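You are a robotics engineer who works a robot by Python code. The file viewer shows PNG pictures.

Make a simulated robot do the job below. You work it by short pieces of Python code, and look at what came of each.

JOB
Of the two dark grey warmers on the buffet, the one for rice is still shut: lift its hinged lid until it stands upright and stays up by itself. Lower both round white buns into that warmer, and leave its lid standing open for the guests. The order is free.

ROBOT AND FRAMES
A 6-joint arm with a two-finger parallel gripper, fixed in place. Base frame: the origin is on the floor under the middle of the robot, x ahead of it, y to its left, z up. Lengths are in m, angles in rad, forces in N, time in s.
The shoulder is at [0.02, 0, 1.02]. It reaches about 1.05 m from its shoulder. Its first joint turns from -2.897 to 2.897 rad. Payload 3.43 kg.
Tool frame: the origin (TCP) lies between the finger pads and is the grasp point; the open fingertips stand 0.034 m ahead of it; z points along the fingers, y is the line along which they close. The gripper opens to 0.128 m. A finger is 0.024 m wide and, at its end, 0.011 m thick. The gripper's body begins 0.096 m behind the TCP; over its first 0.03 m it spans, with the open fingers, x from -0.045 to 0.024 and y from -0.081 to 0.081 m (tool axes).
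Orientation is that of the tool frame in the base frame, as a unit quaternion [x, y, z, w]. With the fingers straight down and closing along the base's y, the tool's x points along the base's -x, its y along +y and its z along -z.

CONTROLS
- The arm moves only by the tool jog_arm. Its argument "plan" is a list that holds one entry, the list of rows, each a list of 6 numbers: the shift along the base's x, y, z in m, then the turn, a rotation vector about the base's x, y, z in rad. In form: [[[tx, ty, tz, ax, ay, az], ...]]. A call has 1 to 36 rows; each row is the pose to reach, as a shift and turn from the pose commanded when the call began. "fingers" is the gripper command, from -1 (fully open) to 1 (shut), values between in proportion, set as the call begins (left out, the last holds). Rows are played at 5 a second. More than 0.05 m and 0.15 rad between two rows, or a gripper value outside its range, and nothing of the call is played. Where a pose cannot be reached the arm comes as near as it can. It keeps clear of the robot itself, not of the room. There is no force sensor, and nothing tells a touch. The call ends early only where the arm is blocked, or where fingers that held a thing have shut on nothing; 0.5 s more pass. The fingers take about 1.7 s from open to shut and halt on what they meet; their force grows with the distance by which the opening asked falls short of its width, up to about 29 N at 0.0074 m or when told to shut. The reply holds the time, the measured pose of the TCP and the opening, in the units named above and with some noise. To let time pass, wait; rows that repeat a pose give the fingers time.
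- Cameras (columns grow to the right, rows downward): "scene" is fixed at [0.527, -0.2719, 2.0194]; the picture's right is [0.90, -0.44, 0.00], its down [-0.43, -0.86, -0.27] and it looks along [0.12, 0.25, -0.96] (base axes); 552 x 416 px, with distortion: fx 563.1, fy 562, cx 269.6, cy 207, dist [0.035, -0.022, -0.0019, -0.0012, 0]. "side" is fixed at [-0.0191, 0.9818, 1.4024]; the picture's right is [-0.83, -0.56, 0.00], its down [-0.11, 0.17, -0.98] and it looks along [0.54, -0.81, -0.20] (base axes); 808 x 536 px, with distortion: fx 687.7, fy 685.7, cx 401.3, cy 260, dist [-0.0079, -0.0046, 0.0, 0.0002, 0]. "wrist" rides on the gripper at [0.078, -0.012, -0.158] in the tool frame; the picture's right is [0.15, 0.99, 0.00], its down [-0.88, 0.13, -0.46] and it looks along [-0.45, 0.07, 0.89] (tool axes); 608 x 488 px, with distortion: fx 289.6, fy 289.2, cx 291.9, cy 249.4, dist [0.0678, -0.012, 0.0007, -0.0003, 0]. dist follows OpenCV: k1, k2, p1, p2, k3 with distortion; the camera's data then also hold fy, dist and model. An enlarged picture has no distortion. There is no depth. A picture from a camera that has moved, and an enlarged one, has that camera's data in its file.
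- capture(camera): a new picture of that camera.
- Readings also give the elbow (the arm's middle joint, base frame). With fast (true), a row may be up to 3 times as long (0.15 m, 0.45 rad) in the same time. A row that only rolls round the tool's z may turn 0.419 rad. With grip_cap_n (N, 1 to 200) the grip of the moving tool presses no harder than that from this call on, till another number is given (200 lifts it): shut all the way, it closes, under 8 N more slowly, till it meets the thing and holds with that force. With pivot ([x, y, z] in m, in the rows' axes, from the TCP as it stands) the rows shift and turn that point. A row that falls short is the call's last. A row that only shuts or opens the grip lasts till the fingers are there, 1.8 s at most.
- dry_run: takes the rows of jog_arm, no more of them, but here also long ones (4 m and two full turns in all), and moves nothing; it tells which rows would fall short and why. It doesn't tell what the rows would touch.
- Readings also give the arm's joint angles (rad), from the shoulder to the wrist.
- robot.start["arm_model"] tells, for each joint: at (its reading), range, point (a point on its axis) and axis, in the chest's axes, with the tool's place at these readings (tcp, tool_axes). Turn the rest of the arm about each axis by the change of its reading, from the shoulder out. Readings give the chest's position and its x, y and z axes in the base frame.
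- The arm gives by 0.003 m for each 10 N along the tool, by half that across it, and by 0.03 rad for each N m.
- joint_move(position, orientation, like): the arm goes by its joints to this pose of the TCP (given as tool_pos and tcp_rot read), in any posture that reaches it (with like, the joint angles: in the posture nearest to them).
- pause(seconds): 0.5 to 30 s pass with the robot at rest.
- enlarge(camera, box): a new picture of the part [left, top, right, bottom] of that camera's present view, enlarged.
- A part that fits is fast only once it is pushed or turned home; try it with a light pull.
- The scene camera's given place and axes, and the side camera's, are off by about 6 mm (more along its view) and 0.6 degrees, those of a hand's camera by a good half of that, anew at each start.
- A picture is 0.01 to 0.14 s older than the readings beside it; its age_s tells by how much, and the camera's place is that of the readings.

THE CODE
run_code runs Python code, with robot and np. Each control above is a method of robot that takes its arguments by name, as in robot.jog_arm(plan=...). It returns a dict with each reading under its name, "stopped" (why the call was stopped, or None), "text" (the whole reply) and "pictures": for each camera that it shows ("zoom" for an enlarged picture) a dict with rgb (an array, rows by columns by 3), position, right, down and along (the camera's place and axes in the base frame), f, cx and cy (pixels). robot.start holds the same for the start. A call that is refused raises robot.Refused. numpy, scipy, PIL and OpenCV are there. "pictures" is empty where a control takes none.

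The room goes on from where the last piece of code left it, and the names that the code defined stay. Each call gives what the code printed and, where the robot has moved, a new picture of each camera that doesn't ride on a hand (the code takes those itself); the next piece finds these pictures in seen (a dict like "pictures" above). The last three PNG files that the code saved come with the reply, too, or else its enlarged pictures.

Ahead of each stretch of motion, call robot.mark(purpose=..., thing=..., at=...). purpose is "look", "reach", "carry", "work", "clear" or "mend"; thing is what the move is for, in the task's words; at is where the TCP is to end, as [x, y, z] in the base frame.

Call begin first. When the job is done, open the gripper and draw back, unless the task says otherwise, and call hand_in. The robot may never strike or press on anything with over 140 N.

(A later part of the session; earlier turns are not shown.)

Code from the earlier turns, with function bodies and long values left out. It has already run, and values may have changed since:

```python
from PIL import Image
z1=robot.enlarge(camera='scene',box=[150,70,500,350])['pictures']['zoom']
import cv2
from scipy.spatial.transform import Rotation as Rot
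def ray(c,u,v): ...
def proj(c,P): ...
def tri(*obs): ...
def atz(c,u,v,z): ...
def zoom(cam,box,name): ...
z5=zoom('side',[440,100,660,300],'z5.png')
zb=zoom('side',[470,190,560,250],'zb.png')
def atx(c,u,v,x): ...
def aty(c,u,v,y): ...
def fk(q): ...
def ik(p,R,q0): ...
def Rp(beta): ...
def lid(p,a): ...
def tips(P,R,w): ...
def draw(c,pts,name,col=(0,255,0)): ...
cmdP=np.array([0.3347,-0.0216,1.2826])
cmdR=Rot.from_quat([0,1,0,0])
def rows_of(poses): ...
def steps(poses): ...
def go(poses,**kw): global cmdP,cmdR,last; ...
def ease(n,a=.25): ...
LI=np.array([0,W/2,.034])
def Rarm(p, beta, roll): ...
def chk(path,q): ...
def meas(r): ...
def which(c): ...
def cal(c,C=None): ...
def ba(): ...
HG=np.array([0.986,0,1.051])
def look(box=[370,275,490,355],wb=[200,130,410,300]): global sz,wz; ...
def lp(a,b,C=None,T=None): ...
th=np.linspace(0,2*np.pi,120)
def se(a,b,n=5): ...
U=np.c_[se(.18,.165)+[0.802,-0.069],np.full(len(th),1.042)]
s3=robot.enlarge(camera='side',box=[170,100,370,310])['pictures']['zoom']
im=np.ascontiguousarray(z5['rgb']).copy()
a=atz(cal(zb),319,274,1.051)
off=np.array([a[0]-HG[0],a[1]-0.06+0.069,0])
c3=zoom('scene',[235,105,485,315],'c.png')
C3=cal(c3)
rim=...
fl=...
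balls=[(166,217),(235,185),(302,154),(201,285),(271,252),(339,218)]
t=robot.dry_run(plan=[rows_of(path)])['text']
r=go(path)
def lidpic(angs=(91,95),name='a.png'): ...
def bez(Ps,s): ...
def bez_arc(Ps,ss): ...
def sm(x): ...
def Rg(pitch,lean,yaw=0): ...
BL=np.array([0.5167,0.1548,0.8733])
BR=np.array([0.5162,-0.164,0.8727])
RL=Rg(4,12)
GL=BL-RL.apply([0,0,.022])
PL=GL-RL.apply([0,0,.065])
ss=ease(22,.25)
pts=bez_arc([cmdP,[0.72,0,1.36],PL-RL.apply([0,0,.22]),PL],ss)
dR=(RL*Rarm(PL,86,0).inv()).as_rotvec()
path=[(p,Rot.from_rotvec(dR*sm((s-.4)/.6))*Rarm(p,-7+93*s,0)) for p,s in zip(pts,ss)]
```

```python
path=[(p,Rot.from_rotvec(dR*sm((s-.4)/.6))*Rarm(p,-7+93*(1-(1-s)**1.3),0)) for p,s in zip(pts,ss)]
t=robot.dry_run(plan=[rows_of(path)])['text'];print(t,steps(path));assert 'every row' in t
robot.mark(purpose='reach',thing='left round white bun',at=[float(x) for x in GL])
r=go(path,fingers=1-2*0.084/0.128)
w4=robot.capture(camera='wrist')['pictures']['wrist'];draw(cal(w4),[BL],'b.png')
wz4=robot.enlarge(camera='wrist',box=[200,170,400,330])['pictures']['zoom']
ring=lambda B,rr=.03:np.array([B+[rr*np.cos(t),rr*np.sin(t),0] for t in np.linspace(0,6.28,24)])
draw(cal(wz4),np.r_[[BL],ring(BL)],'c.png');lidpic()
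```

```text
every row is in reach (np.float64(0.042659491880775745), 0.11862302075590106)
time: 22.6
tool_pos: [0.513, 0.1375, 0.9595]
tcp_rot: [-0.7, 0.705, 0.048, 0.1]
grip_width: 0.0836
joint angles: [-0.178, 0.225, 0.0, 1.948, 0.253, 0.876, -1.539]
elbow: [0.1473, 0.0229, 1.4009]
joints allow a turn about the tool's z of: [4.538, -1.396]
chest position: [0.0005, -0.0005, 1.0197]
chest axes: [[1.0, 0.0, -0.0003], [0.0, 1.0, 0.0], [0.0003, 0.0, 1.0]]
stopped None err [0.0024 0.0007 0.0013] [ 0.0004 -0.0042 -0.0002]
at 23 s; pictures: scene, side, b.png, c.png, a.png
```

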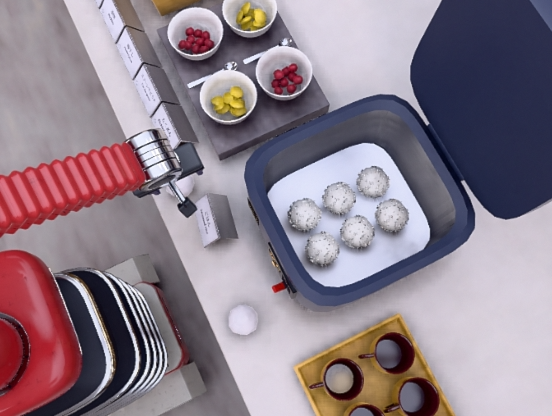

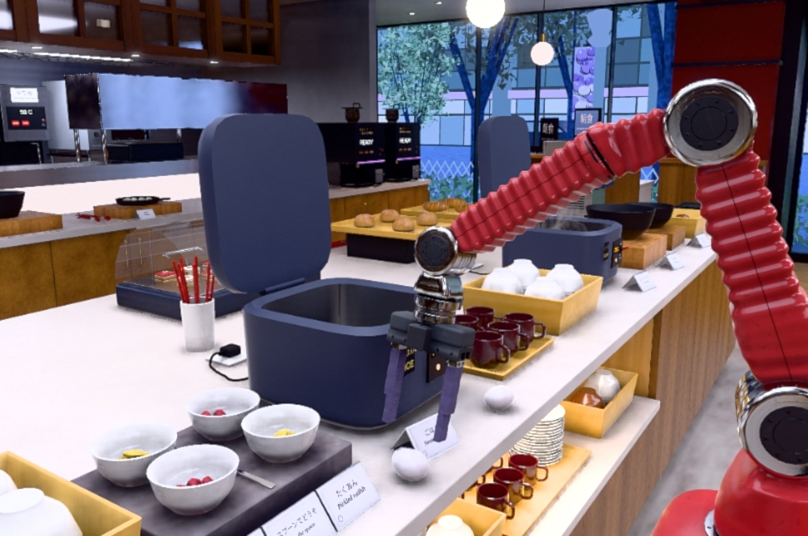

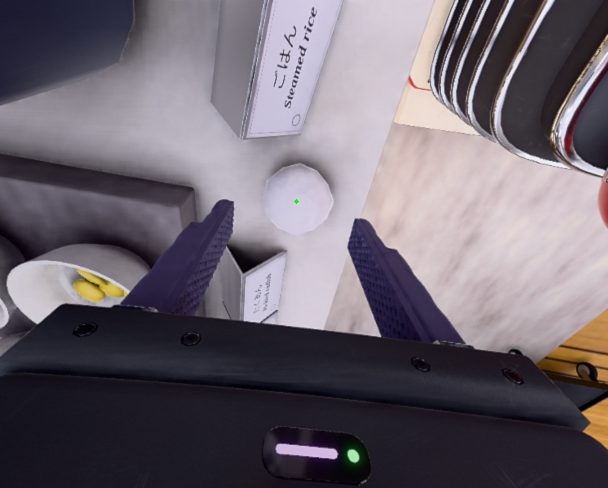

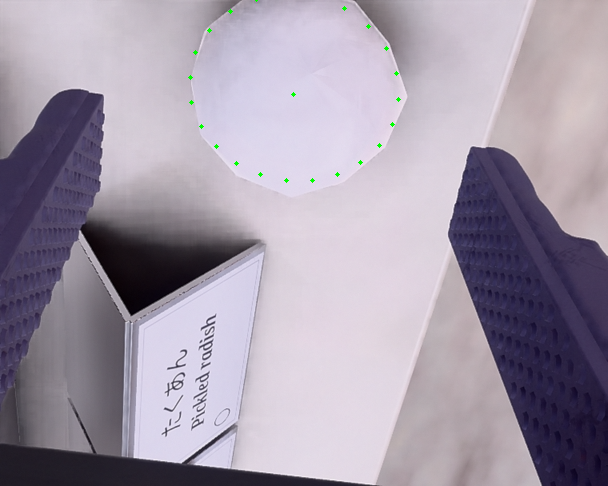

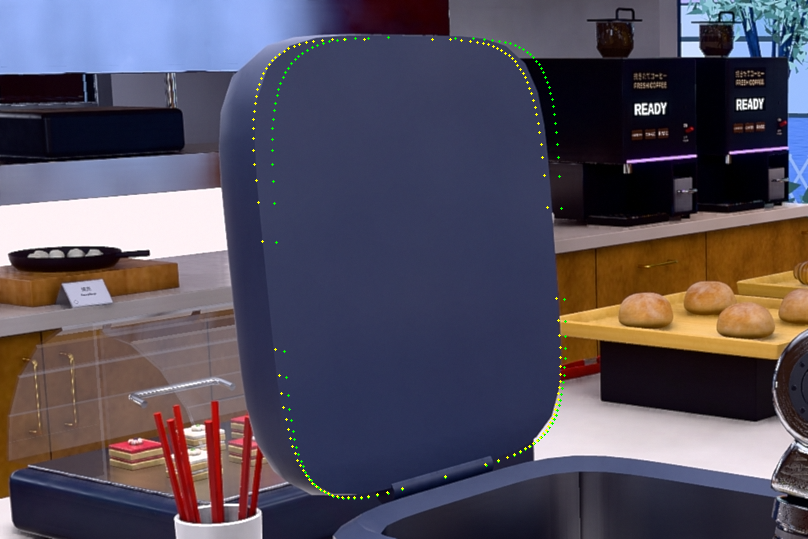

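```python
print(atz(cal(w4),298.5,199,.8735))
BL=np.array([0.5152,0.1537,0.8735]);GL=BL-RL.apply([0,0,.022])
path=[(cmdP+(GL-cmdP)*s,RL) for s in ease(6,.35)]
robot.mark(purpose='reach',thing='left round white bun',at=[float(x) for x in GL])
r=go(path)
r=go([(cmdP,cmdR)],fingers=1,grip_cap_n=8)
look([350,380,500,490],[170,150,430,340])
```

```text
[0.5149 0.1522 0.8735]
time: 24.1
tool_pos: [0.5141, 0.1471, 0.8971]
tcp_rot: [-0.7, 0.706, 0.049, 0.099]
grip_width: 0.0836
joint angles: [-0.201, 0.319, 0.0, 1.995, 0.286, 0.737, -1.569]
elbow: [0.1786, 0.0312, 1.3866]
joints allow a turn about the tool's z of: [4.538, -1.396]
chest position: [0.0006, -0.0005, 1.0197]
chest axes: [[1.0, 0.0, -0.0004], [0.0, 1.0, 0.0], [0.0004, 0.0, 1.0]]
stopped None err [ 0.0004 -0.002   0.0021] [ 0.0004 -0.0011 -0.0013]
time: 27.2
tool_pos: [0.513, 0.1478, 0.8986]
tcp_rot: [-0.7, 0.705, 0.05, 0.098]
grip_width: 0.0547
joint angles: [-0.199, 0.318, 0.0, 1.995, 0.286, 0.74, -1.567]
elbow: [0.1786, 0.0312, 1.3866]
joints allow a turn about the tool's z of: [4.538, -1.396]
chest position: [0.0005, -0.0005, 1.0197]
chest axes: [[1.0, 0.0, -0.0003], [0.0, 1.0, 0.0], [0.0003, 0.0, 1.0]]
stopped None err [-0.0007 -0.0013  0.0036] [0.0005 0.0015 0.0004]
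at 27 s; pictures: scene, side, a.png, b.png
```

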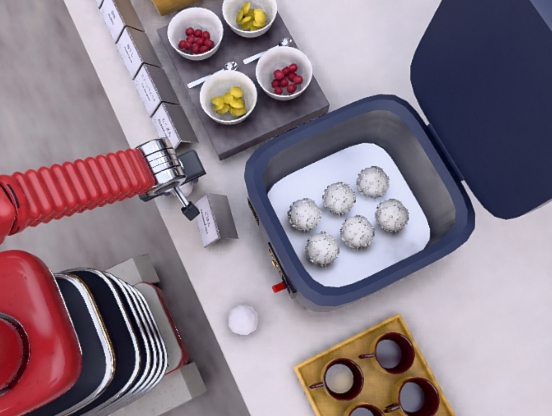

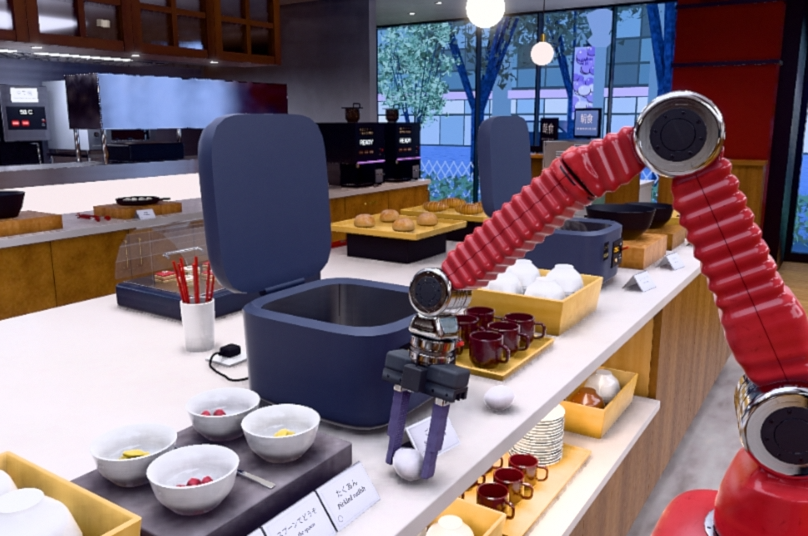

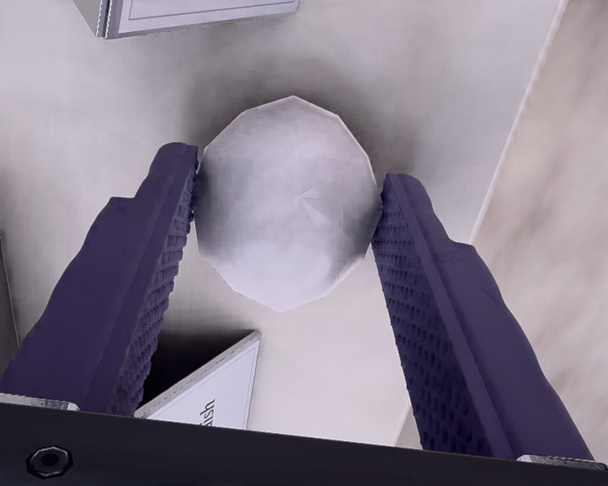

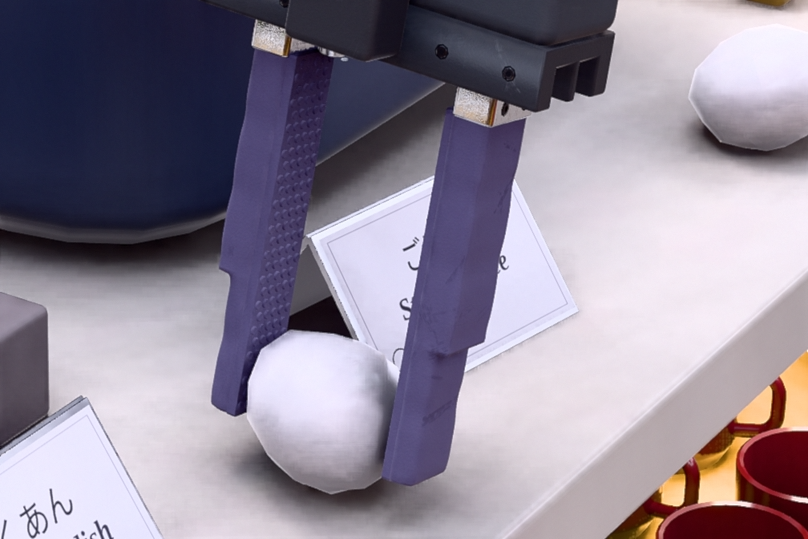

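```python
from scipy.spatial import cKDTree
tt=np.linspace(0,2*np.pi,500)
def sep(a,b,n=5):
    rr=(np.abs(np.cos(tt)/a)**n+np.abs(np.sin(tt)/b)**n)**(-1/n);return np.c_[rr*np.cos(tt)+.802,rr*np.sin(tt)-.069]
ob=[np.c_[sep(.181,.167),np.full(500,z)] for z in np.arange(.85,1.036,.005)]+[np.c_[sep(.153,.139),np.full(500,z)] for z in np.arange(.89,1.043,.005)]
ob+=[np.c_[sep(.153+d,.139+d),np.full(500,1.042)] for d in np.arange(0,.03,.005)]
ob+=[np.array([[x,y,z] for x in np.arange(.586,.62,.004) for y in(-.155,-.147,-.139) for z in(.962,.972,.982)])]
ob+=[np.array([[.544+.018*s,.001+.099*s,.901] for s in np.linspace(0,1,20)])]
ob+=[lid(np.array([[x,y,1.042] for x in np.arange(.62,.98,.01) for y in np.arange(-.23,.1,.01)]),95)]
KD=cKDTree(np.vstack(ob))
def hand(w):
    g=[[x,sy*(w/2+t),z] for sy in(-1,1) for x in(-.012,.012) for t in(0,.015) for z in np.linspace(-.096,.034,14)]
    hb=max(.062,w/2+.017)
    g+=[[x,y,z] for x in(-.024,.024) for y in np.linspace(-hb,hb,12) for z in(-.096,-.11,-.13,-.15)]
    g+=[[-.045,y,z] for y in np.linspace(-.03,.03,6) for z in(-.096,-.11,-.13)]
    g+=[[.078+x,-.012+y,-.17+z] for x in(-.025,.025) for y in(-.025,.025) for z in(-.025,.025)]
    return np.array(g)
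def clear(path,w,bun=False):
    return np.round([min(KD.query(p+R.apply(hand(w)))[0].min(),KD.query(p+R.apply([0,0,.024]))[0]-.031 if bun else 9) for p,R in path],3)
TL=np.array([0.762,0.028,0.912]);EL=TL-RL.apply([0,0,.024]);AL=EL-RL.apply([0,0,.085])
ss=ease(20,.25);pts=bez_arc([cmdP,cmdP+[-.01,-.01,.27],AL+[-.13,.03,.22],AL+[0,-.015,.16],AL],ss)
path=[(p,Rg(4+6*np.sin(np.pi*s)**2,12)) for p,s in zip(pts,ss)]
print(clear(path,.055,True));chk(path,np.array(r['joint angles']))
```

```text
[0.036 0.038 0.039 0.044 0.06  0.085 0.077 0.067 0.068 0.069 0.072 0.075 0.07  0.06  0.043 0.032 0.031 0.03  0.029 0.029]
[[ 0.514  0.149  0.899 -0.201  0.321  1.995  0.287  0.734 -1.567  0.   ]
 [ 0.513  0.148  0.91  -0.2    0.302  1.988  0.279  0.759 -1.558  0.   ]
 [ 0.513  0.147  0.929 -0.198  0.273  1.974  0.267  0.798 -1.543  0.   ]
 [ 0.514  0.145  0.956 -0.193  0.235  1.95   0.252  0.851 -1.526  0.   ]
 [ 0.517  0.14   0.99  -0.185  0.192  1.914  0.237  0.915 -1.51   0.   ]
 [ 0.523  0.133  1.027 -0.171  0.156  1.862  0.223  0.982 -1.499  0.   ]
 [ 0.532  0.124  1.063 -0.15   0.135  1.796  0.213  1.049 -1.497  0.   ]
 [ 0.546  0.112  1.097 -0.124  0.135  1.713  0.207  1.117 -1.505  0.   ]
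 [ 0.564  0.098  1.127 -0.092  0.159  1.609  0.205  1.189 -1.52   0.   ]
 [ 0.588  0.081  1.151 -0.056  0.21   1.484  0.206  1.265 -1.541  0.   ]
 [ 0.617  0.062  1.167 -0.018  0.289  1.338  0.209  1.342 -1.564  0.   ]
 [ 0.65   0.043  1.171  0.015  0.393  1.178  0.212  1.416 -1.586  0.   ]
 [ 0.683  0.026  1.162  0.041  0.51   1.02   0.214  1.481 -1.603  0.   ]
 [ 0.712  0.013  1.141  0.058  0.625  0.886  0.215  1.525 -1.615  0.   ]
 [ 0.734  0.006  1.111  0.067  0.719  0.802  0.215  1.538 -1.626  0.   ]
 [ 0.746  0.003  1.079  0.069  0.773  0.785  0.214  1.517 -1.636  0.   ]
 [ 0.752  0.003  1.053  0.068  0.796  0.809  0.214  1.478 -1.645  0.   ]
 [ 0.754  0.004  1.034  0.067  0.804  0.843  0.215  1.44  -1.652  0.   ]
 [ 0.754  0.005  1.022  0.065  0.805  0.868  0.216  1.414 -1.657  0.   ]
 [ 0.754  0.005  1.018  0.065  0.805  0.877  0.216  1.405 -1.659  0.   ]]
(np.float64(0.03826003401760607), 0.021653189527590384)
every row is in reach
at 27 s; pictures: scene, side
```

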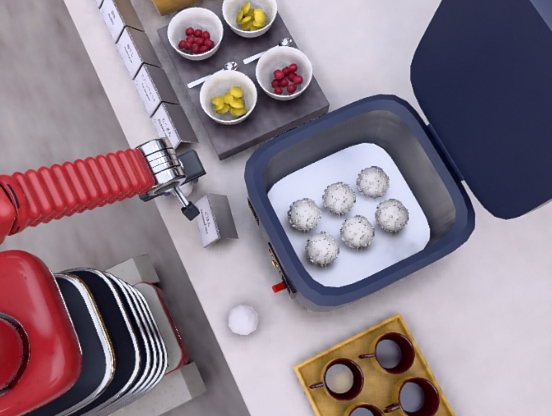

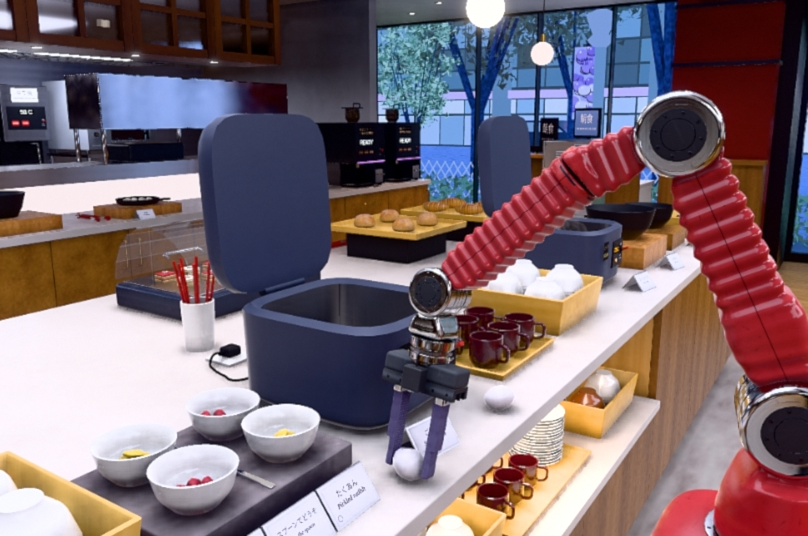

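```python
c5=robot.enlarge(camera='scene',box=[255,130,445,295])['pictures']['zoom'];Image.fromarray(c5['rgb']).save('c.png')
ss=ease(19,.25);pts=bez_arc([cmdP,cmdP+[-.01,-.01,.25],AL+[-.13,.03,.19],AL+[0,-.015,.14],AL],ss)
path=[(p,Rg(4+4*np.sin(np.pi*s)**2,12)) for p,s in zip(pts,ss)]
cl=clear(path,.055,True);print(cl);assert cl.min()>.02
robot.mark(purpose='carry',thing='left round white bun',at=[float(x) for x in EL])
r=go(path)
w5=robot.capture(camera='wrist')['pictures']['wrist'];Image.fromarray(w5['rgb']).save('a.png')
wz5=zoom('wrist',[70,0,520,340],'b.png')
```

```text
[0.036 0.038 0.039 0.044 0.06  0.085 0.07  0.057 0.055 0.051 0.053 0.053 0.05  0.041 0.032 0.031 0.03  0.029 0.029]
time: 31.4
tool_pos: [0.7569, 0.0063, 1.0198]
tcp_rot: [-0.698, 0.707, 0.05, 0.101]
grip_width: 0.051
joint angles: [0.065, 0.796, 0.0, 0.881, 0.22, 1.405, -1.655]
elbow: [0.3303, -0.0189, 1.2668]
joints allow a turn about the tool's z of: [4.538, -1.222]
chest position: [0.0008, -0.0005, 1.0197]
chest axes: [[1.0, 0.0, -0.0005], [0.0, 1.0, 0.0], [0.0005, 0.0, 1.0]]
stopped None err [0.0025 0.0009 0.0014] [ 0.0049 -0.0022 -0.0055]
at 31 s; pictures: scene, side, c.png, a.png, b.png
```

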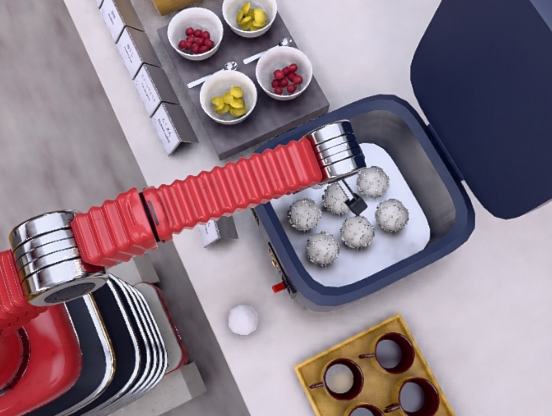

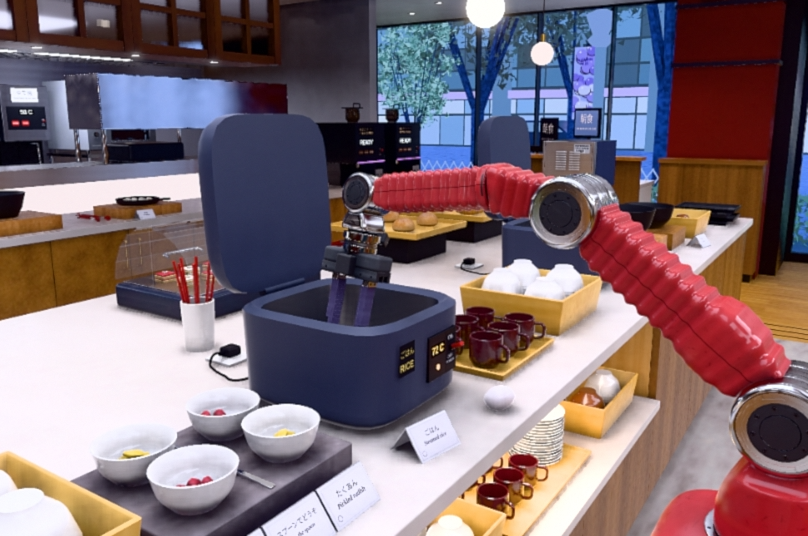

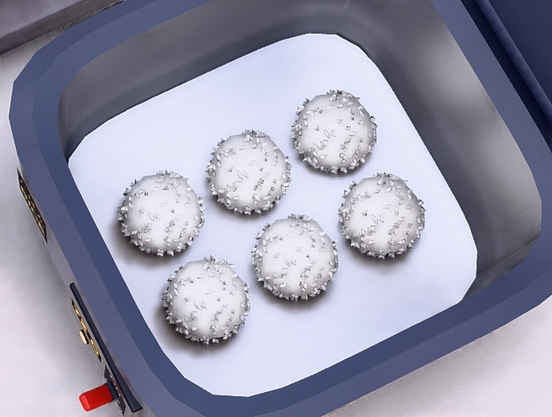

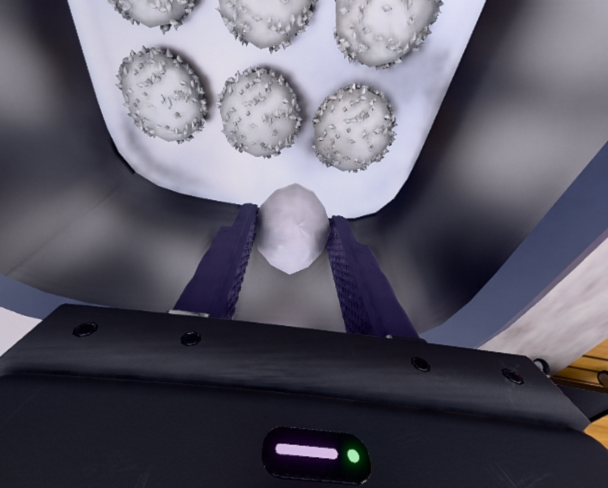

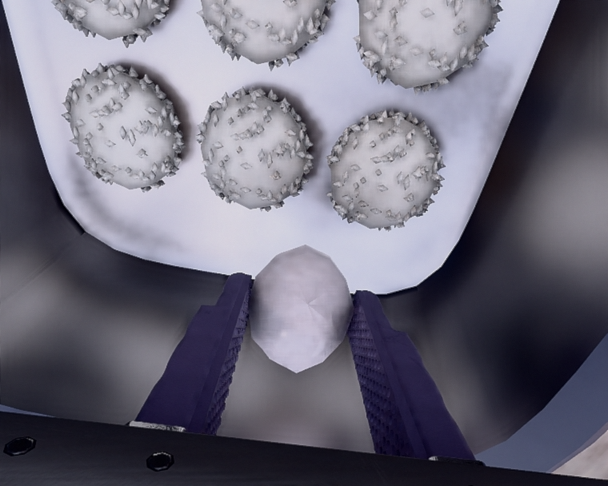

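```python
C5=cal(c5);W5=cal(wz5)
for a,b in (((161,213),(386,169)),((249,172),(256,148)),((334,132),(124,127))): print(tri((C5,*a),(W5,*b)))
fs=[(69,159),(85,137),(112,118),(150,98),(200,75),(260,49),(304,35),(336,34),(360,47),(380,72),(420,143),(455,202),(473,243),(477,275),(461,302)]
fw=[(10,2),(33,110),(45,160),(60,200),(84,233),(122,253),(170,265),(222,274),(386,295),(415,287),(441,267),(462,232),(490,170),(530,78),(560,3)]
def dpoly(p,Q):
    d=[]
    for a,b in zip(Q,Q[1:]):
        t=np.clip((p-a)@(b-a)/((b-a)@(b-a)),0,1);d.append(np.linalg.norm(a+t*(b-a)-p))
    return min(d)
for z in (.87,.88,.885,.89,.895,.90,.91):
    A=np.array([atz(C5,*s,z) for s in fs]);B=np.array([atz(W5,*s,z) for s in fw])
    print(z,np.round([dpoly(p,A) for p in B[:10]],4),'x',B[:2,0],B[-2:,0],'y',B[5:9,1])
Pm,Rm,wm=meas(r)
for uv in ((305,245),(297,373),(301,309)):
    o,d=ray(W5,*uv);ot=Rm.inv().apply(o-Pm);dt=Rm.inv().apply(d);print([ot+dt*(zz-ot[2])/dt[2] for zz in (.02,.026,.032)])
d1=ray(W5,305,245)[1];d2=ray(W5,297,373)[1];ha=np.arccos(d1@d2)/2;dc=(d1+d2)/np.linalg.norm(d1+d2)
print(Rm.inv().apply(W5['position']+dc*.0305/np.sin(ha)-Pm))
```

```text
(array([ 0.7199, -0.0327,  0.9047]), [np.float64(0.0020799577622893826), np.float64(0.0020799577622893353)])
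(array([ 0.7982, -0.0342,  0.9101]), [np.float64(0.002117536717315989), np.float64(0.002117536717315887)])
(array([ 0.8867, -0.0279,  0.8844]), [np.float64(0.0005611072449840178), np.float64(0.000561107244984207)])
0.87 [0.0006 0.003  0.0032 0.004  0.0076 0.0081 0.0068 0.006  0.0106 0.0115] x [0.9526 0.9554] [0.6469 0.6475] y [0.0731 0.077  0.0774 0.0717]
0.88 [0.0026 0.0002 0.0001 0.0003 0.0038 0.0046 0.0035 0.0027 0.006  0.0063] x [0.9457 0.9485] [0.6506 0.6512] y [0.067  0.0707 0.0711 0.0656]
0.885 [0.0041 0.0019 0.0017 0.0014 0.0019 0.0029 0.0018 0.0011 0.0037 0.0038] x [0.9423 0.945 ] [0.6525 0.653 ] y [0.0639 0.0676 0.068  0.0626]
0.89 [0.0057 0.0035 0.0034 0.0032 0.     0.0012 0.0002 0.0005 0.0014 0.0012] x [0.9389 0.9416] [0.6543 0.6549] y [0.0609 0.0645 0.0649 0.0595]
0.895 [0.0073 0.0051 0.005  0.0049 0.0019 0.0005 0.0015 0.0022 0.0009 0.0011] x [0.9355 0.9381] [0.6562 0.6567] y [0.0578 0.0614 0.0618 0.0565]
0.9 [0.0089 0.0067 0.0066 0.0066 0.0037 0.0022 0.0031 0.0038 0.003  0.0034] x [0.9321 0.9346] [0.6581 0.6586] y [0.0548 0.0582 0.0586 0.0535]
0.91 [0.012  0.01   0.0099 0.0101 0.0075 0.0057 0.0065 0.0071 0.0068 0.008 ] x [0.9252 0.9277] [0.6618 0.6623] y [0.0486 0.052  0.0524 0.0474]
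[array([ 0.033 , -0.0003,  0.02  ]), array([ 0.0315, -0.    ,  0.026 ]), array([0.03  , 0.0003, 0.032 ])]
[array([-0.0337,  0.0061,  0.02  ]), array([-0.0374,  0.0066,  0.026 ]), array([-0.0412,  0.0071,  0.032 ])]
[array([0.0023, 0.0026, 0.02  ]), array([-0.0003,  0.003 ,  0.026 ]), array([-0.0028,  0.0034,  0.032 ])]
[0.0014 0.0027 0.0212]
at 31 s; pictures: none, as the robot has not moved
```

```python
TL=np.array([0.760,0.026,0.918]);EL=TL-RL.apply([0,0,.025])
path=[(cmdP+(EL-cmdP)*s,RL) for s in (.08,.28,.52,.72,.86,.95,1)]
print(clear(path,.055,True),clear(path[-1:],.085))
robot.mark(purpose='carry',thing='left round white bun',at=[float(x) for x in EL])
r=go(path)
wz6=zoom('wrist',[70,0,520,340],'b.png')
```

```text
[0.027 0.024 0.021 0.017 0.015 0.014 0.013] [0.024]
time: 33.2
tool_pos: [0.7591, 0.0219, 0.9433]
tcp_rot: [-0.699, 0.706, 0.049, 0.101]
grip_width: 0.051
joint angles: [0.044, 0.838, 0.0, 1.002, 0.227, 1.243, -1.672]
elbow: [0.3418, -0.0134, 1.2573]
joints allow a turn about the tool's z of: [4.538, -1.222]
chest position: [0.0007, -0.0005, 1.0197]
chest axes: [[1.0, 0.0, -0.0005], [0.0, 1.0, 0.0], [0.0005, 0.0, 1.0]]
stopped None err [0.0008 0.0011 0.0009] [ 0.0033 -0.0039 -0.0029]
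at 33 s; pictures: scene, side, b.png
```

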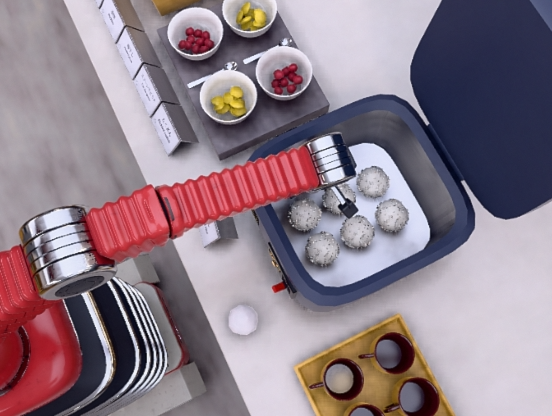

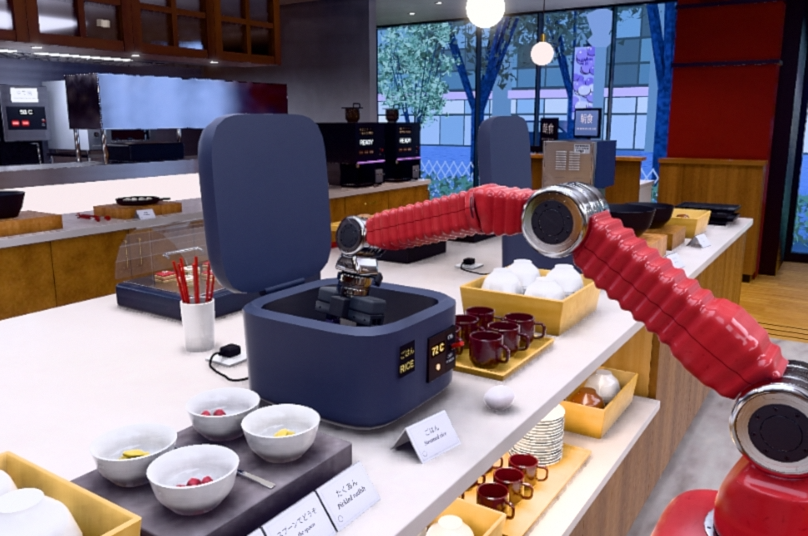

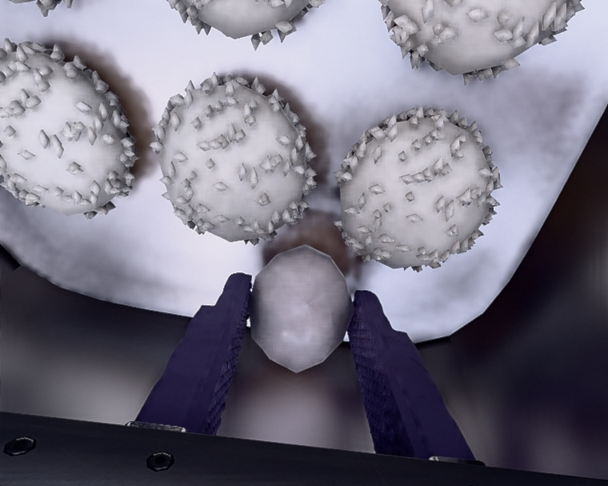

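```python
W6=cal(wz6)
fw6=[(0,244),(20,265),(66,290),(125,305),(190,316),(414,342),(452,335),(484,312),(510,277),(560,187),(606,101)]
for z in (.88,.885,.89,.895):
    A=np.array([atz(C5,*s,z) for s in fs]);B=np.array([atz(W6,*s,z) for s in fw6]);B5=np.array([atz(W5,*s,z) for s in fw])
    print(z,np.round([dpoly(p,A) for p in B[:7]],4),np.round([dpoly(p,B5) for p in B],4))
RR=Rg(2,-5,-8)
GR=BR-RR.apply([0,0,.018]);PR=GR-RR.apply([0,0,.06])
ss=ease(21,.25);pts=bez_arc([cmdP,cmdP-RL.apply([0,0,.27]),[0.63,-.1,1.27],PR+[-.03,0.01,.25],PR],ss)
path2=[(p,Rg(4-2*s+5*np.sin(np.pi*s)**2,12-17*sm((s-.15)/.7),-8*sm((s-.15)/.7))) for p,s in zip(pts,ss)]
print(clear(path2,.084),clear([(GR+(PR-GR)*s,RR) for s in np.linspace(0,1,5)],.084),tips(GR,RR,.084)[:,2].min());chk(path2,np.array(r['joint angles']))
```

```text
0.88 [0.0032 0.0042 0.0062 0.0055 0.0043 0.006  0.0089] [0.0021 0.001  0.0025 0.002  0.0014 0.0001 0.0025 0.0013 0.0011 0.0002 0.0007]
0.885 [0.0002 0.0012 0.0034 0.0029 0.0018 0.0028 0.0053] [0.0007 0.0003 0.0014 0.0011 0.0006 0.0009 0.0014 0.0003 0.0002 0.001  0.0016]
0.89 [0.0035 0.0018 0.0008 0.0002 0.0007 0.0004 0.0021] [0.0007 0.0016 0.0002 0.0001 0.0003 0.0018 0.0004 0.0007 0.0006 0.0018 0.0024]
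0.895 [0.0068 0.0048 0.0019 0.0024 0.0033 0.0037 0.0026] [0.002  0.0029 0.0009 0.0008 0.0011 0.0028 0.0006 0.0017 0.0015 0.0027 0.0032]
[0.025 0.029 0.033 0.037 0.037 0.031 0.033 0.059 0.087 0.109 0.123 0.113 0.089 0.062 0.047 0.036 0.016 0.016 0.015 0.014 0.015] [0.009 0.014 0.015 0.014 0.015] 0.8538820908360625
[[ 0.758  0.02   0.946  0.044  0.84   0.996  0.223  1.252 -1.672  0.   ]
 [ 0.757  0.018  0.958  0.048  0.831  0.983  0.222  1.274 -1.671  0.   ]
 [ 0.755  0.013  0.976  0.054  0.816  0.964  0.22   1.308 -1.669  0.   ]
 [ 0.752  0.007  1.003  0.063  0.793  0.94   0.219  1.352 -1.668  0.   ]
 [ 0.746 -0.002  1.036  0.076  0.76   0.915  0.218  1.402 -1.668  0.   ]
 [ 0.736 -0.013  1.073  0.091  0.716  0.898  0.211  1.45  -1.667  0.   ]
 [ 0.722 -0.026  1.11   0.105  0.663  0.897  0.193  1.487 -1.661  0.   ]
 [ 0.704 -0.041  1.143  0.12   0.6    0.917  0.165  1.514 -1.656  0.   ]
 [ 0.68  -0.057  1.171  0.136  0.525  0.965  0.131  1.527 -1.654  0.   ]
 [ 0.65  -0.076  1.191  0.157  0.436  1.052  0.094  1.521 -1.66   0.   ]
 [ 0.615 -0.095  1.196  0.181  0.339  1.181  0.055  1.489 -1.671  0.   ]
 [ 0.58  -0.113  1.184  0.205  0.251  1.331  0.016  1.432 -1.68   0.   ]
 [ 0.552 -0.127  1.158  0.224  0.19   1.474 -0.02   1.36  -1.68   0.   ]
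 [ 0.532 -0.137  1.124  0.238  0.159  1.597 -0.052  1.284 -1.672  0.   ]
 [ 0.52  -0.145  1.086  0.247  0.157  1.694 -0.076  1.206 -1.661  0.   ]
 [ 0.513 -0.15   1.047  0.257  0.177  1.769 -0.088  1.129 -1.655  0.   ]
 [ 0.511 -0.153  1.012  0.263  0.208  1.818 -0.093  1.06  -1.653  0.   ]
 [ 0.511 -0.155  0.985  0.266  0.24   1.848 -0.097  1.006 -1.649  0.   ]
 [ 0.513 -0.156  0.966  0.267  0.266  1.865 -0.1    0.966 -1.645  0.   ]
 [ 0.514 -0.157  0.954  0.267  0.283  1.873 -0.101  0.942 -1.642  0.   ]
 [ 0.514 -0.157  0.95   0.267  0.289  1.876 -0.102  0.934 -1.641  0.   ]]
(np.float64(0.04070787297116302), 0.044489321450464824)
every row is in reach
at 33 s; pictures: scene, side
```

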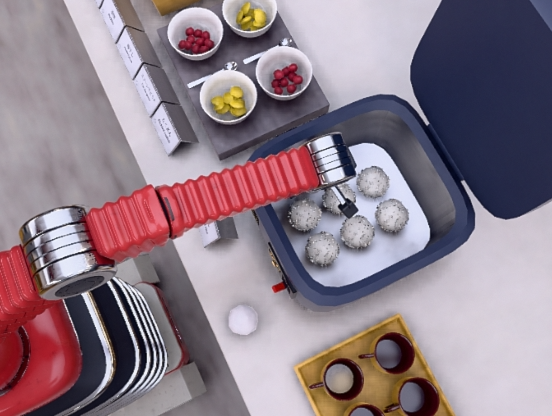

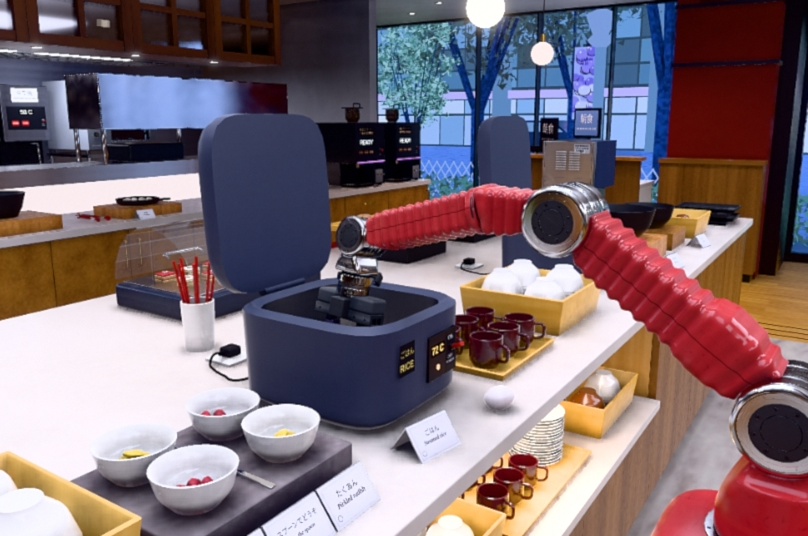

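```python
for yw in (-30,-40,-50,-60):
    R_=Rg(0,0,yw);G_=BR-R_.apply([0,0,.018]);print(yw,clear([(G_+[0,0,h],R_) for h in np.linspace(0,.15,7)],.084))
robot.mark(purpose='clear',thing='left round white bun',at=[float(x) for x in cmdP])
r=go([(cmdP,cmdR)],fingers=1-2*0.084/0.128)
wz7=zoom('wrist',[70,0,520,340],'b.png')
```

```text
-30 [0.02  0.031 0.031 0.031 0.031 0.031 0.039]
-40 [0.019 0.035 0.04  0.04  0.04  0.04  0.047]
-50 [0.017 0.034 0.048 0.047 0.048 0.047 0.053]
-60 [0.021 0.036 0.053 0.055 0.055 0.055 0.06 ]
time: 34.2
tool_pos: [0.7602, 0.0215, 0.9419]
tcp_rot: [-0.699, 0.707, 0.047, 0.096]
grip_width: 0.0845
joint angles: [0.04, 0.843, 0.0, 0.993, 0.218, 1.25, -1.663]
elbow: [0.3424, -0.015, 1.254]
joints allow a turn about the tool's z of: [4.538, -1.222]
chest position: [0.0007, -0.0005, 1.0197]
chest axes: [[1.0, 0.0, -0.0005], [0.0, 1.0, 0.0], [0.0005, 0.0, 1.0]]
stopped None err [ 0.0019  0.0007 -0.0005] [-0.0066  0.0006 -0.0042]
at 34 s; pictures: scene, side, b.png
```

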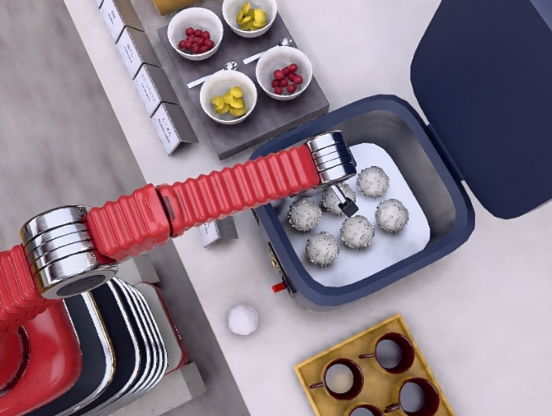

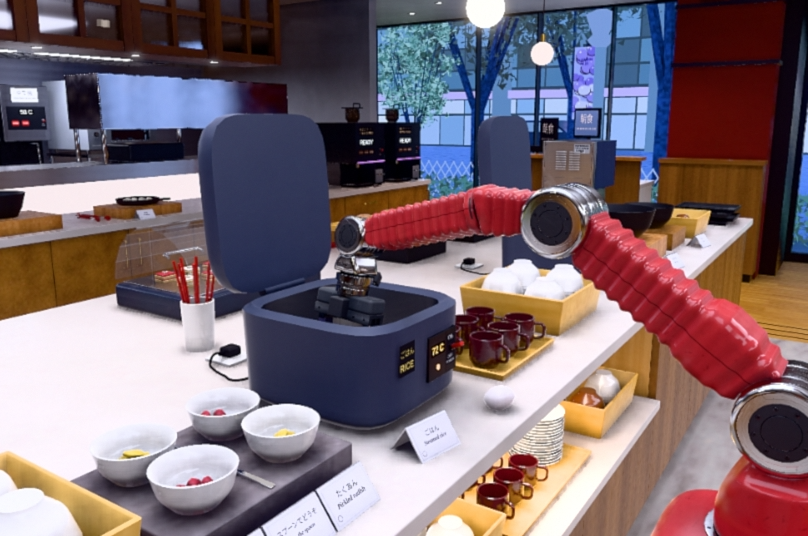

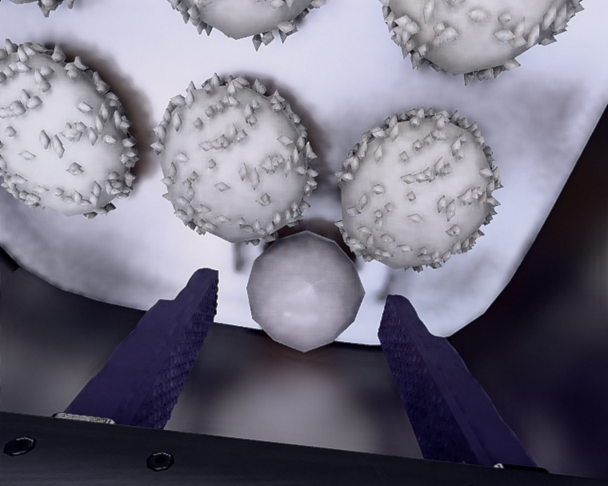

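```python
W7=cal(wz7);print([atz(W7,305.5,291,z) for z in (.905,.912)])
d1=ray(W7,306,231)[1];d2=ray(W7,305,352)[1];ha=np.arccos(d1@d2)/2;dc=(d1+d2)/np.linalg.norm(d1+d2);print(W7['position']+dc*.0305/np.sin(ha))
RR=Rg(0,0,-40)
GR=BR-RR.apply([0,0,.018]);PR=GR-RR.apply([0,0,.06])
ss=ease(20,.25);pts=bez_arc([cmdP,cmdP-RL.apply([0,0,.25]),[0.63,-.1,1.22],PR+[-.03,0.01,.22],PR],ss)
path2=[(p,Rg(4-4*s+3*np.sin(np.pi*s)**2,12-12*sm((s-.15)/.7),-40*sm((s-.2)/.6))) for p,s in zip(pts,ss)]
cl=clear(path2,.084);print(cl,steps(path2));assert cl.min()>.02
t=robot.dry_run(plan=[rows_of(path2)])['text'];assert 'every row' in t,t
robot.mark(purpose='reach',thing='right round white bun',at=[float(x) for x in GR])
r=go(path2)
w8=robot.capture(camera='wrist')['pictures']['wrist'];draw(cal(w8),[BR],'b.png')
wz8=robot.enlarge(camera='wrist',box=[200,130,400,290])['pictures']['zoom']
draw(cal(wz8),np.r_[[BR],ring(BR)],'c.png')
```

```text
[array([0.7619, 0.0239, 0.905 ]), array([0.7619, 0.0195, 0.912 ])]
[0.7618 0.0253 0.9042]
[0.025 0.029 0.033 0.038 0.036 0.028 0.026 0.051 0.073 0.089 0.088 0.074 0.054 0.049 0.047 0.039 0.041 0.041 0.04  0.04 ] (np.float64(0.03939858681908049), 0.11793941120201204)
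time: 38.5
tool_pos: [0.5166, -0.1632, 0.9527]
tcp_rot: [-0.422, 0.907, -0.002, 0.0]
grip_width: 0.0845
joint angles: [0.316, 0.316, 0.0, 1.822, -0.003, 1.004, -1.185]
elbow: [0.1752, -0.0491, 1.3863]
joints allow a turn about the tool's z of: [4.189, -1.745]
chest position: [0.0005, -0.0005, 1.0197]
chest axes: [[1.0, 0.0, -0.0003], [0.0, 1.0, 0.0], [0.0003, 0.0, 1.0]]
stopped None err [0.0004 0.0008 0.002 ] [-0.0036 -0.0017 -0.0017]
at 39 s; pictures: scene, side, b.png, c.png
```

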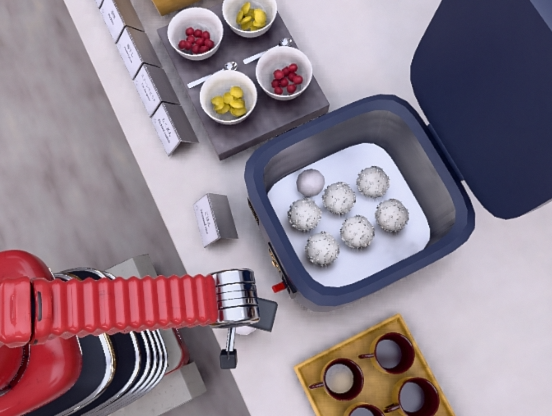

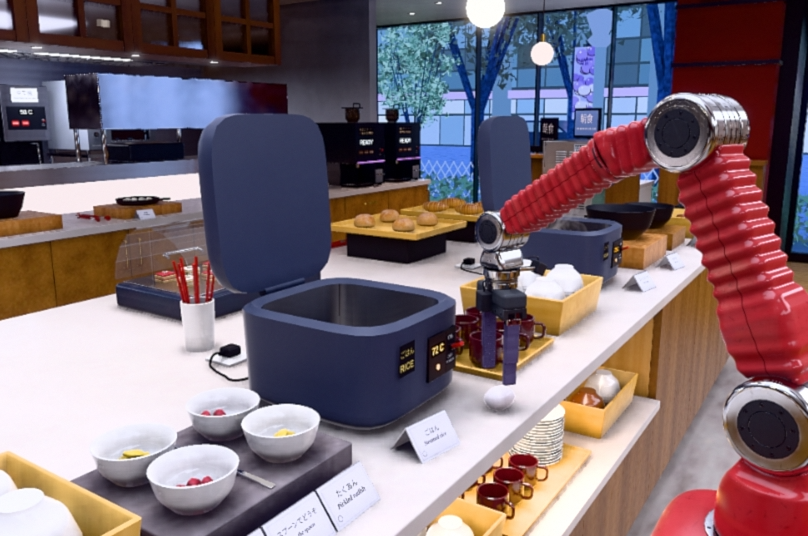

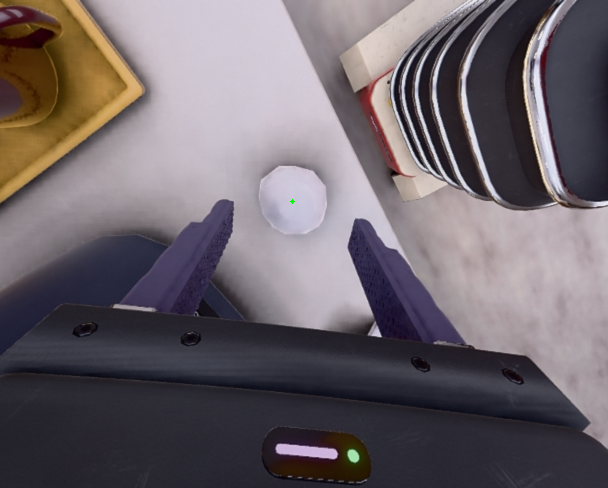

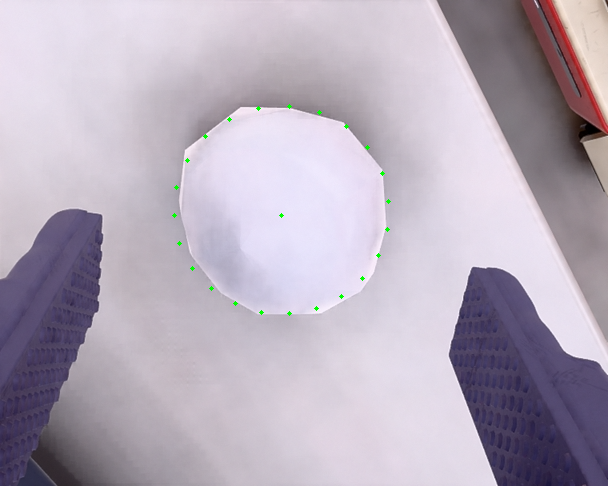

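```python
c9=zoom('scene',[275,150,365,218],'c.png')
GR=GR+[-.0005,-.0005,-.001]
path=[(cmdP+(GR-cmdP)*s,RR) for s in ease(6,.35)]
robot.mark(purpose='reach',thing='right round white bun',at=[float(x) for x in GR])
r=go(path)
r=go([(cmdP,cmdR)],fingers=1,grip_cap_n=5)
look([420,320,570,430],[170,150,430,340])
```

```text
time: 40.2
tool_pos: [0.5161, -0.1622, 0.8912]
tcp_rot: [-0.422, 0.907, -0.002, 0.0]
grip_width: 0.0845
joint angles: [0.318, 0.393, 0.0, 1.88, -0.003, 0.867, -1.187]
elbow: [0.1983, -0.0605, 1.3756]
joints allow a turn about the tool's z of: [4.189, -1.745]
chest position: [0.0006, -0.0005, 1.0197]
chest axes: [[1.0, 0.0, -0.0004], [0.0, 1.0, 0.0], [0.0004, 0.0, 1.0]]
stopped None err [0.0004 0.0023 0.0015] [-0.0036 -0.0017 -0.0017]
time: 43.8
tool_pos: [0.5162, -0.1625, 0.8914]
tcp_rot: [-0.422, 0.906, 0.001, -0.001]
grip_width: 0.0519
joint angles: [0.319, 0.394, 0.0, 1.876, 0.0, 0.871, -1.19]
elbow: [0.2015, -0.0615, 1.3713]
joints allow a turn about the tool's z of: [4.189, -1.745]
chest position: [0.0006, -0.0005, 1.0197]
chest axes: [[1.0, 0.0, -0.0004], [0.0, 1.0, 0.0], [0.0004, 0.0, 1.0]]
stopped None err [0.0005 0.002  0.0017] [ 0.001   0.0027 -0.0009]
at 44 s; pictures: scene, side, c.png, a.png, b.png
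```

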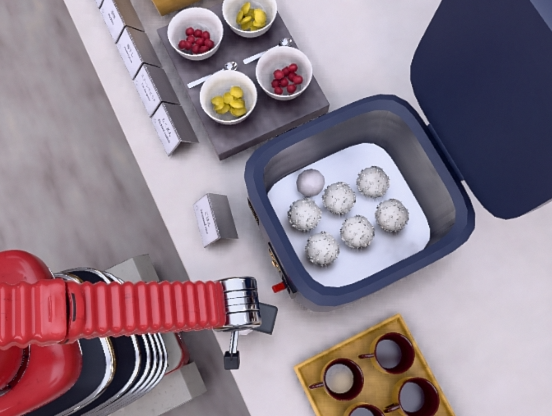

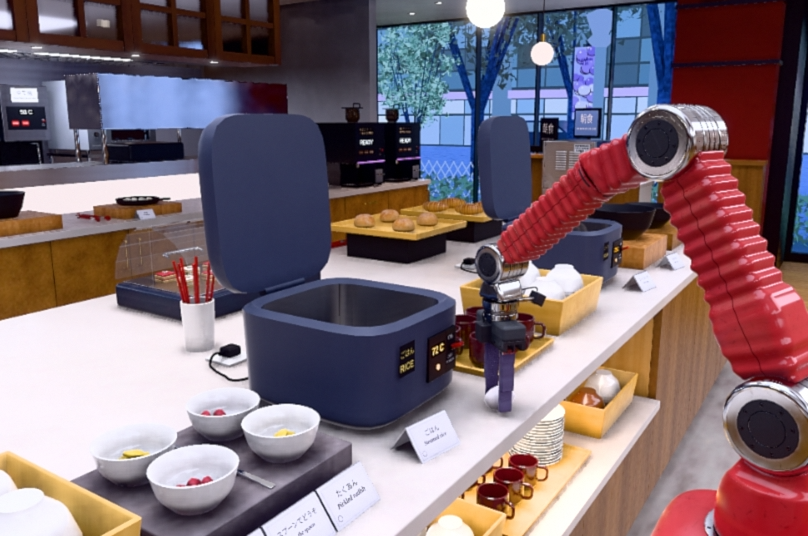

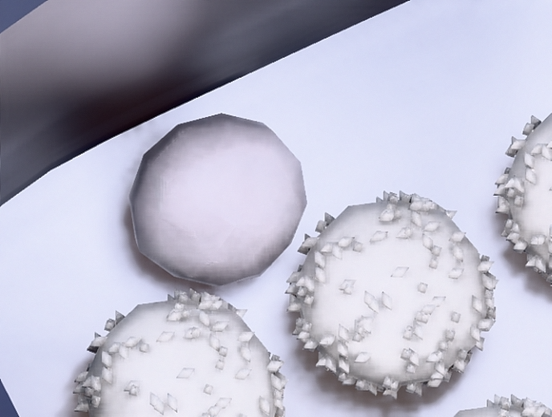

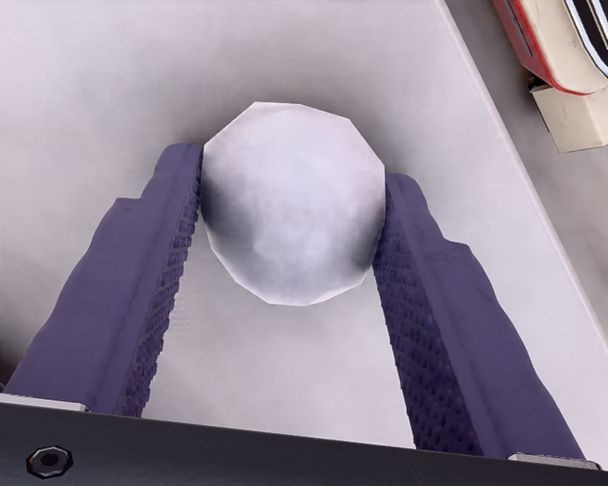

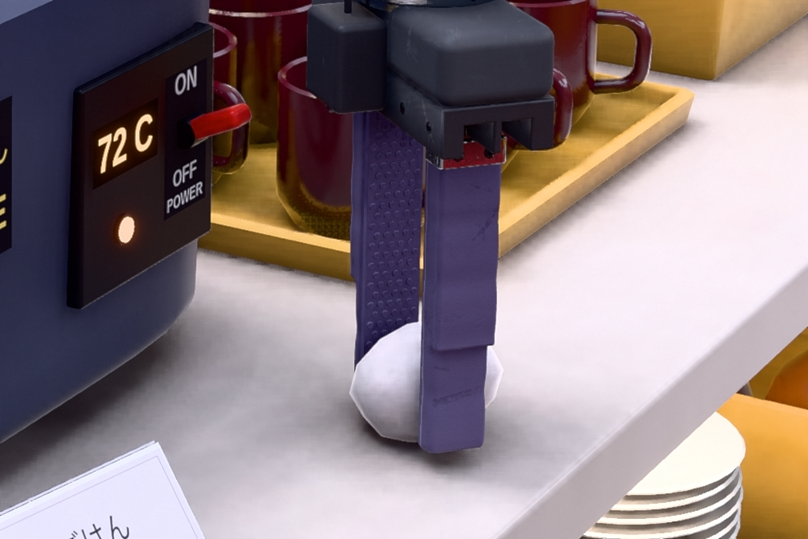

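```python
print('bun1',atz(cal(c9),218,199,.911),tri((cal(c9),218,199),(W7,305.5,291)))
RE=Rg(4,-9,0);TR=np.array([0.761,-0.164,0.909]);ER=TR-RE.apply([0,0,.0187]);print(ER,tips(ER,RE,.08)[:,2].min())
n=27;t_=np.arange(1,n+1)/n
v=np.minimum(1,np.minimum((t_-.5/n)/.18,(1-t_+.5/n)/.38));ss=np.cumsum(v)/v.sum()
pts=bez_arc([cmdP,cmdP+[-.02,0,.27],[0.62,-.14,1.25],ER-RE.apply([0,0,.29]),ER-RE.apply([0,0,.15]),ER],ss)
path=[(p,Rg(4*sm(s/.6)+9*np.sin(np.pi*np.clip((s-.15)/.85,0,1))**2,-9*sm((s-.15)/.55),-40+40*sm((s-.18)/.47))) for p,s in zip(pts,ss)]
print(clear(path,.052,True),clear(path[-1:],.08));chk(path,np.array(r['joint angles']))
```

```text
bun1 [0.7619 0.0233 0.911 ] (array([0.7626, 0.0245, 0.9048]), [np.float64(0.0007701623385015973), np.float64(0.0007701623385014431)])
[ 0.7597 -0.1611  0.9274] 0.888534185537805
[0.02  0.026 0.04  0.042 0.041 0.036 0.039 0.048 0.047 0.057 0.065 0.076 0.081 0.077 0.064 0.052 0.038 0.031 0.028 0.024 0.021 0.018 0.016 0.014 0.013 0.012
 0.012] [0.026]
[[ 0.515 -0.164  0.893  0.32   0.395  1.88  -0.     0.867 -1.193  0.   ]
 [ 0.515 -0.164  0.903  0.321  0.379  1.874 -0.     0.888 -1.194  0.   ]
 [ 0.514 -0.164  0.921  0.321  0.354  1.862 -0.001  0.925 -1.193  0.   ]
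 [ 0.514 -0.164  0.945  0.32   0.322  1.841 -0.002  0.975 -1.192  0.   ]
 [ 0.515 -0.163  0.976  0.317  0.288  1.805 -0.004  1.041 -1.188  0.   ]
 [ 0.519 -0.162  1.009  0.31   0.259  1.756 -0.009  1.111 -1.179  0.   ]
 [ 0.525 -0.161  1.041  0.297  0.238  1.7   -0.026  1.172 -1.187  0.   ]
 [ 0.535 -0.158  1.073  0.277  0.225  1.637 -0.048  1.222 -1.227  0.   ]
 [ 0.548 -0.156  1.104  0.256  0.221  1.568 -0.071  1.262 -1.296  0.   ]
 [ 0.565 -0.152  1.132  0.234  0.23   1.489 -0.09   1.291 -1.384  0.   ]
 [ 0.588 -0.148  1.156  0.213  0.258  1.398 -0.101  1.314 -1.482  0.   ]
 [ 0.617 -0.143  1.173  0.193  0.307  1.293 -0.105  1.333 -1.578  0.   ]
 [ 0.649 -0.138  1.177  0.176  0.379  1.183 -0.106  1.347 -1.659  0.   ]
 [ 0.68  -0.135  1.167  0.163  0.46   1.089 -0.109  1.349 -1.712  0.   ]
 [ 0.705 -0.135  1.145  0.153  0.537  1.023 -0.118  1.345 -1.728  0.   ]
 [ 0.723 -0.136  1.117  0.148  0.606  0.979 -0.127  1.34  -1.719  0.   ]
 [ 0.736 -0.139  1.086  0.147  0.668  0.949 -0.132  1.334 -1.713  0.   ]
 [ 0.744 -0.142  1.057  0.149  0.72   0.931 -0.136  1.327 -1.709  0.   ]
 [ 0.749 -0.146  1.03   0.151  0.763  0.921 -0.141  1.318 -1.706  0.   ]
 [ 0.753 -0.149  1.006  0.154  0.798  0.917 -0.144  1.305 -1.703  0.   ]
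 [ 0.755 -0.152  0.985  0.157  0.826  0.919 -0.147  1.289 -1.702  0.   ]
 [ 0.757 -0.155  0.968  0.16   0.847  0.924 -0.149  1.271 -1.7    0.   ]
 [ 0.758 -0.157  0.953  0.162  0.863  0.93  -0.15   1.253 -1.699  0.   ]
 [ 0.759 -0.159  0.942  0.164  0.875  0.937 -0.151  1.237 -1.698  0.   ]
 [ 0.759 -0.16   0.934  0.166  0.883  0.942 -0.152  1.224 -1.697  0.   ]
 [ 0.76  -0.161  0.929  0.167  0.887  0.946 -0.152  1.216 -1.697  0.   ]
 [ 0.76  -0.161  0.927  0.167  0.889  0.947 -0.152  1.214 -1.697  0.   ]]
(np.float64(0.03340015690336031), 0.12381535137226866)
every row is in reach
at 44 s; pictures: scene, side
```

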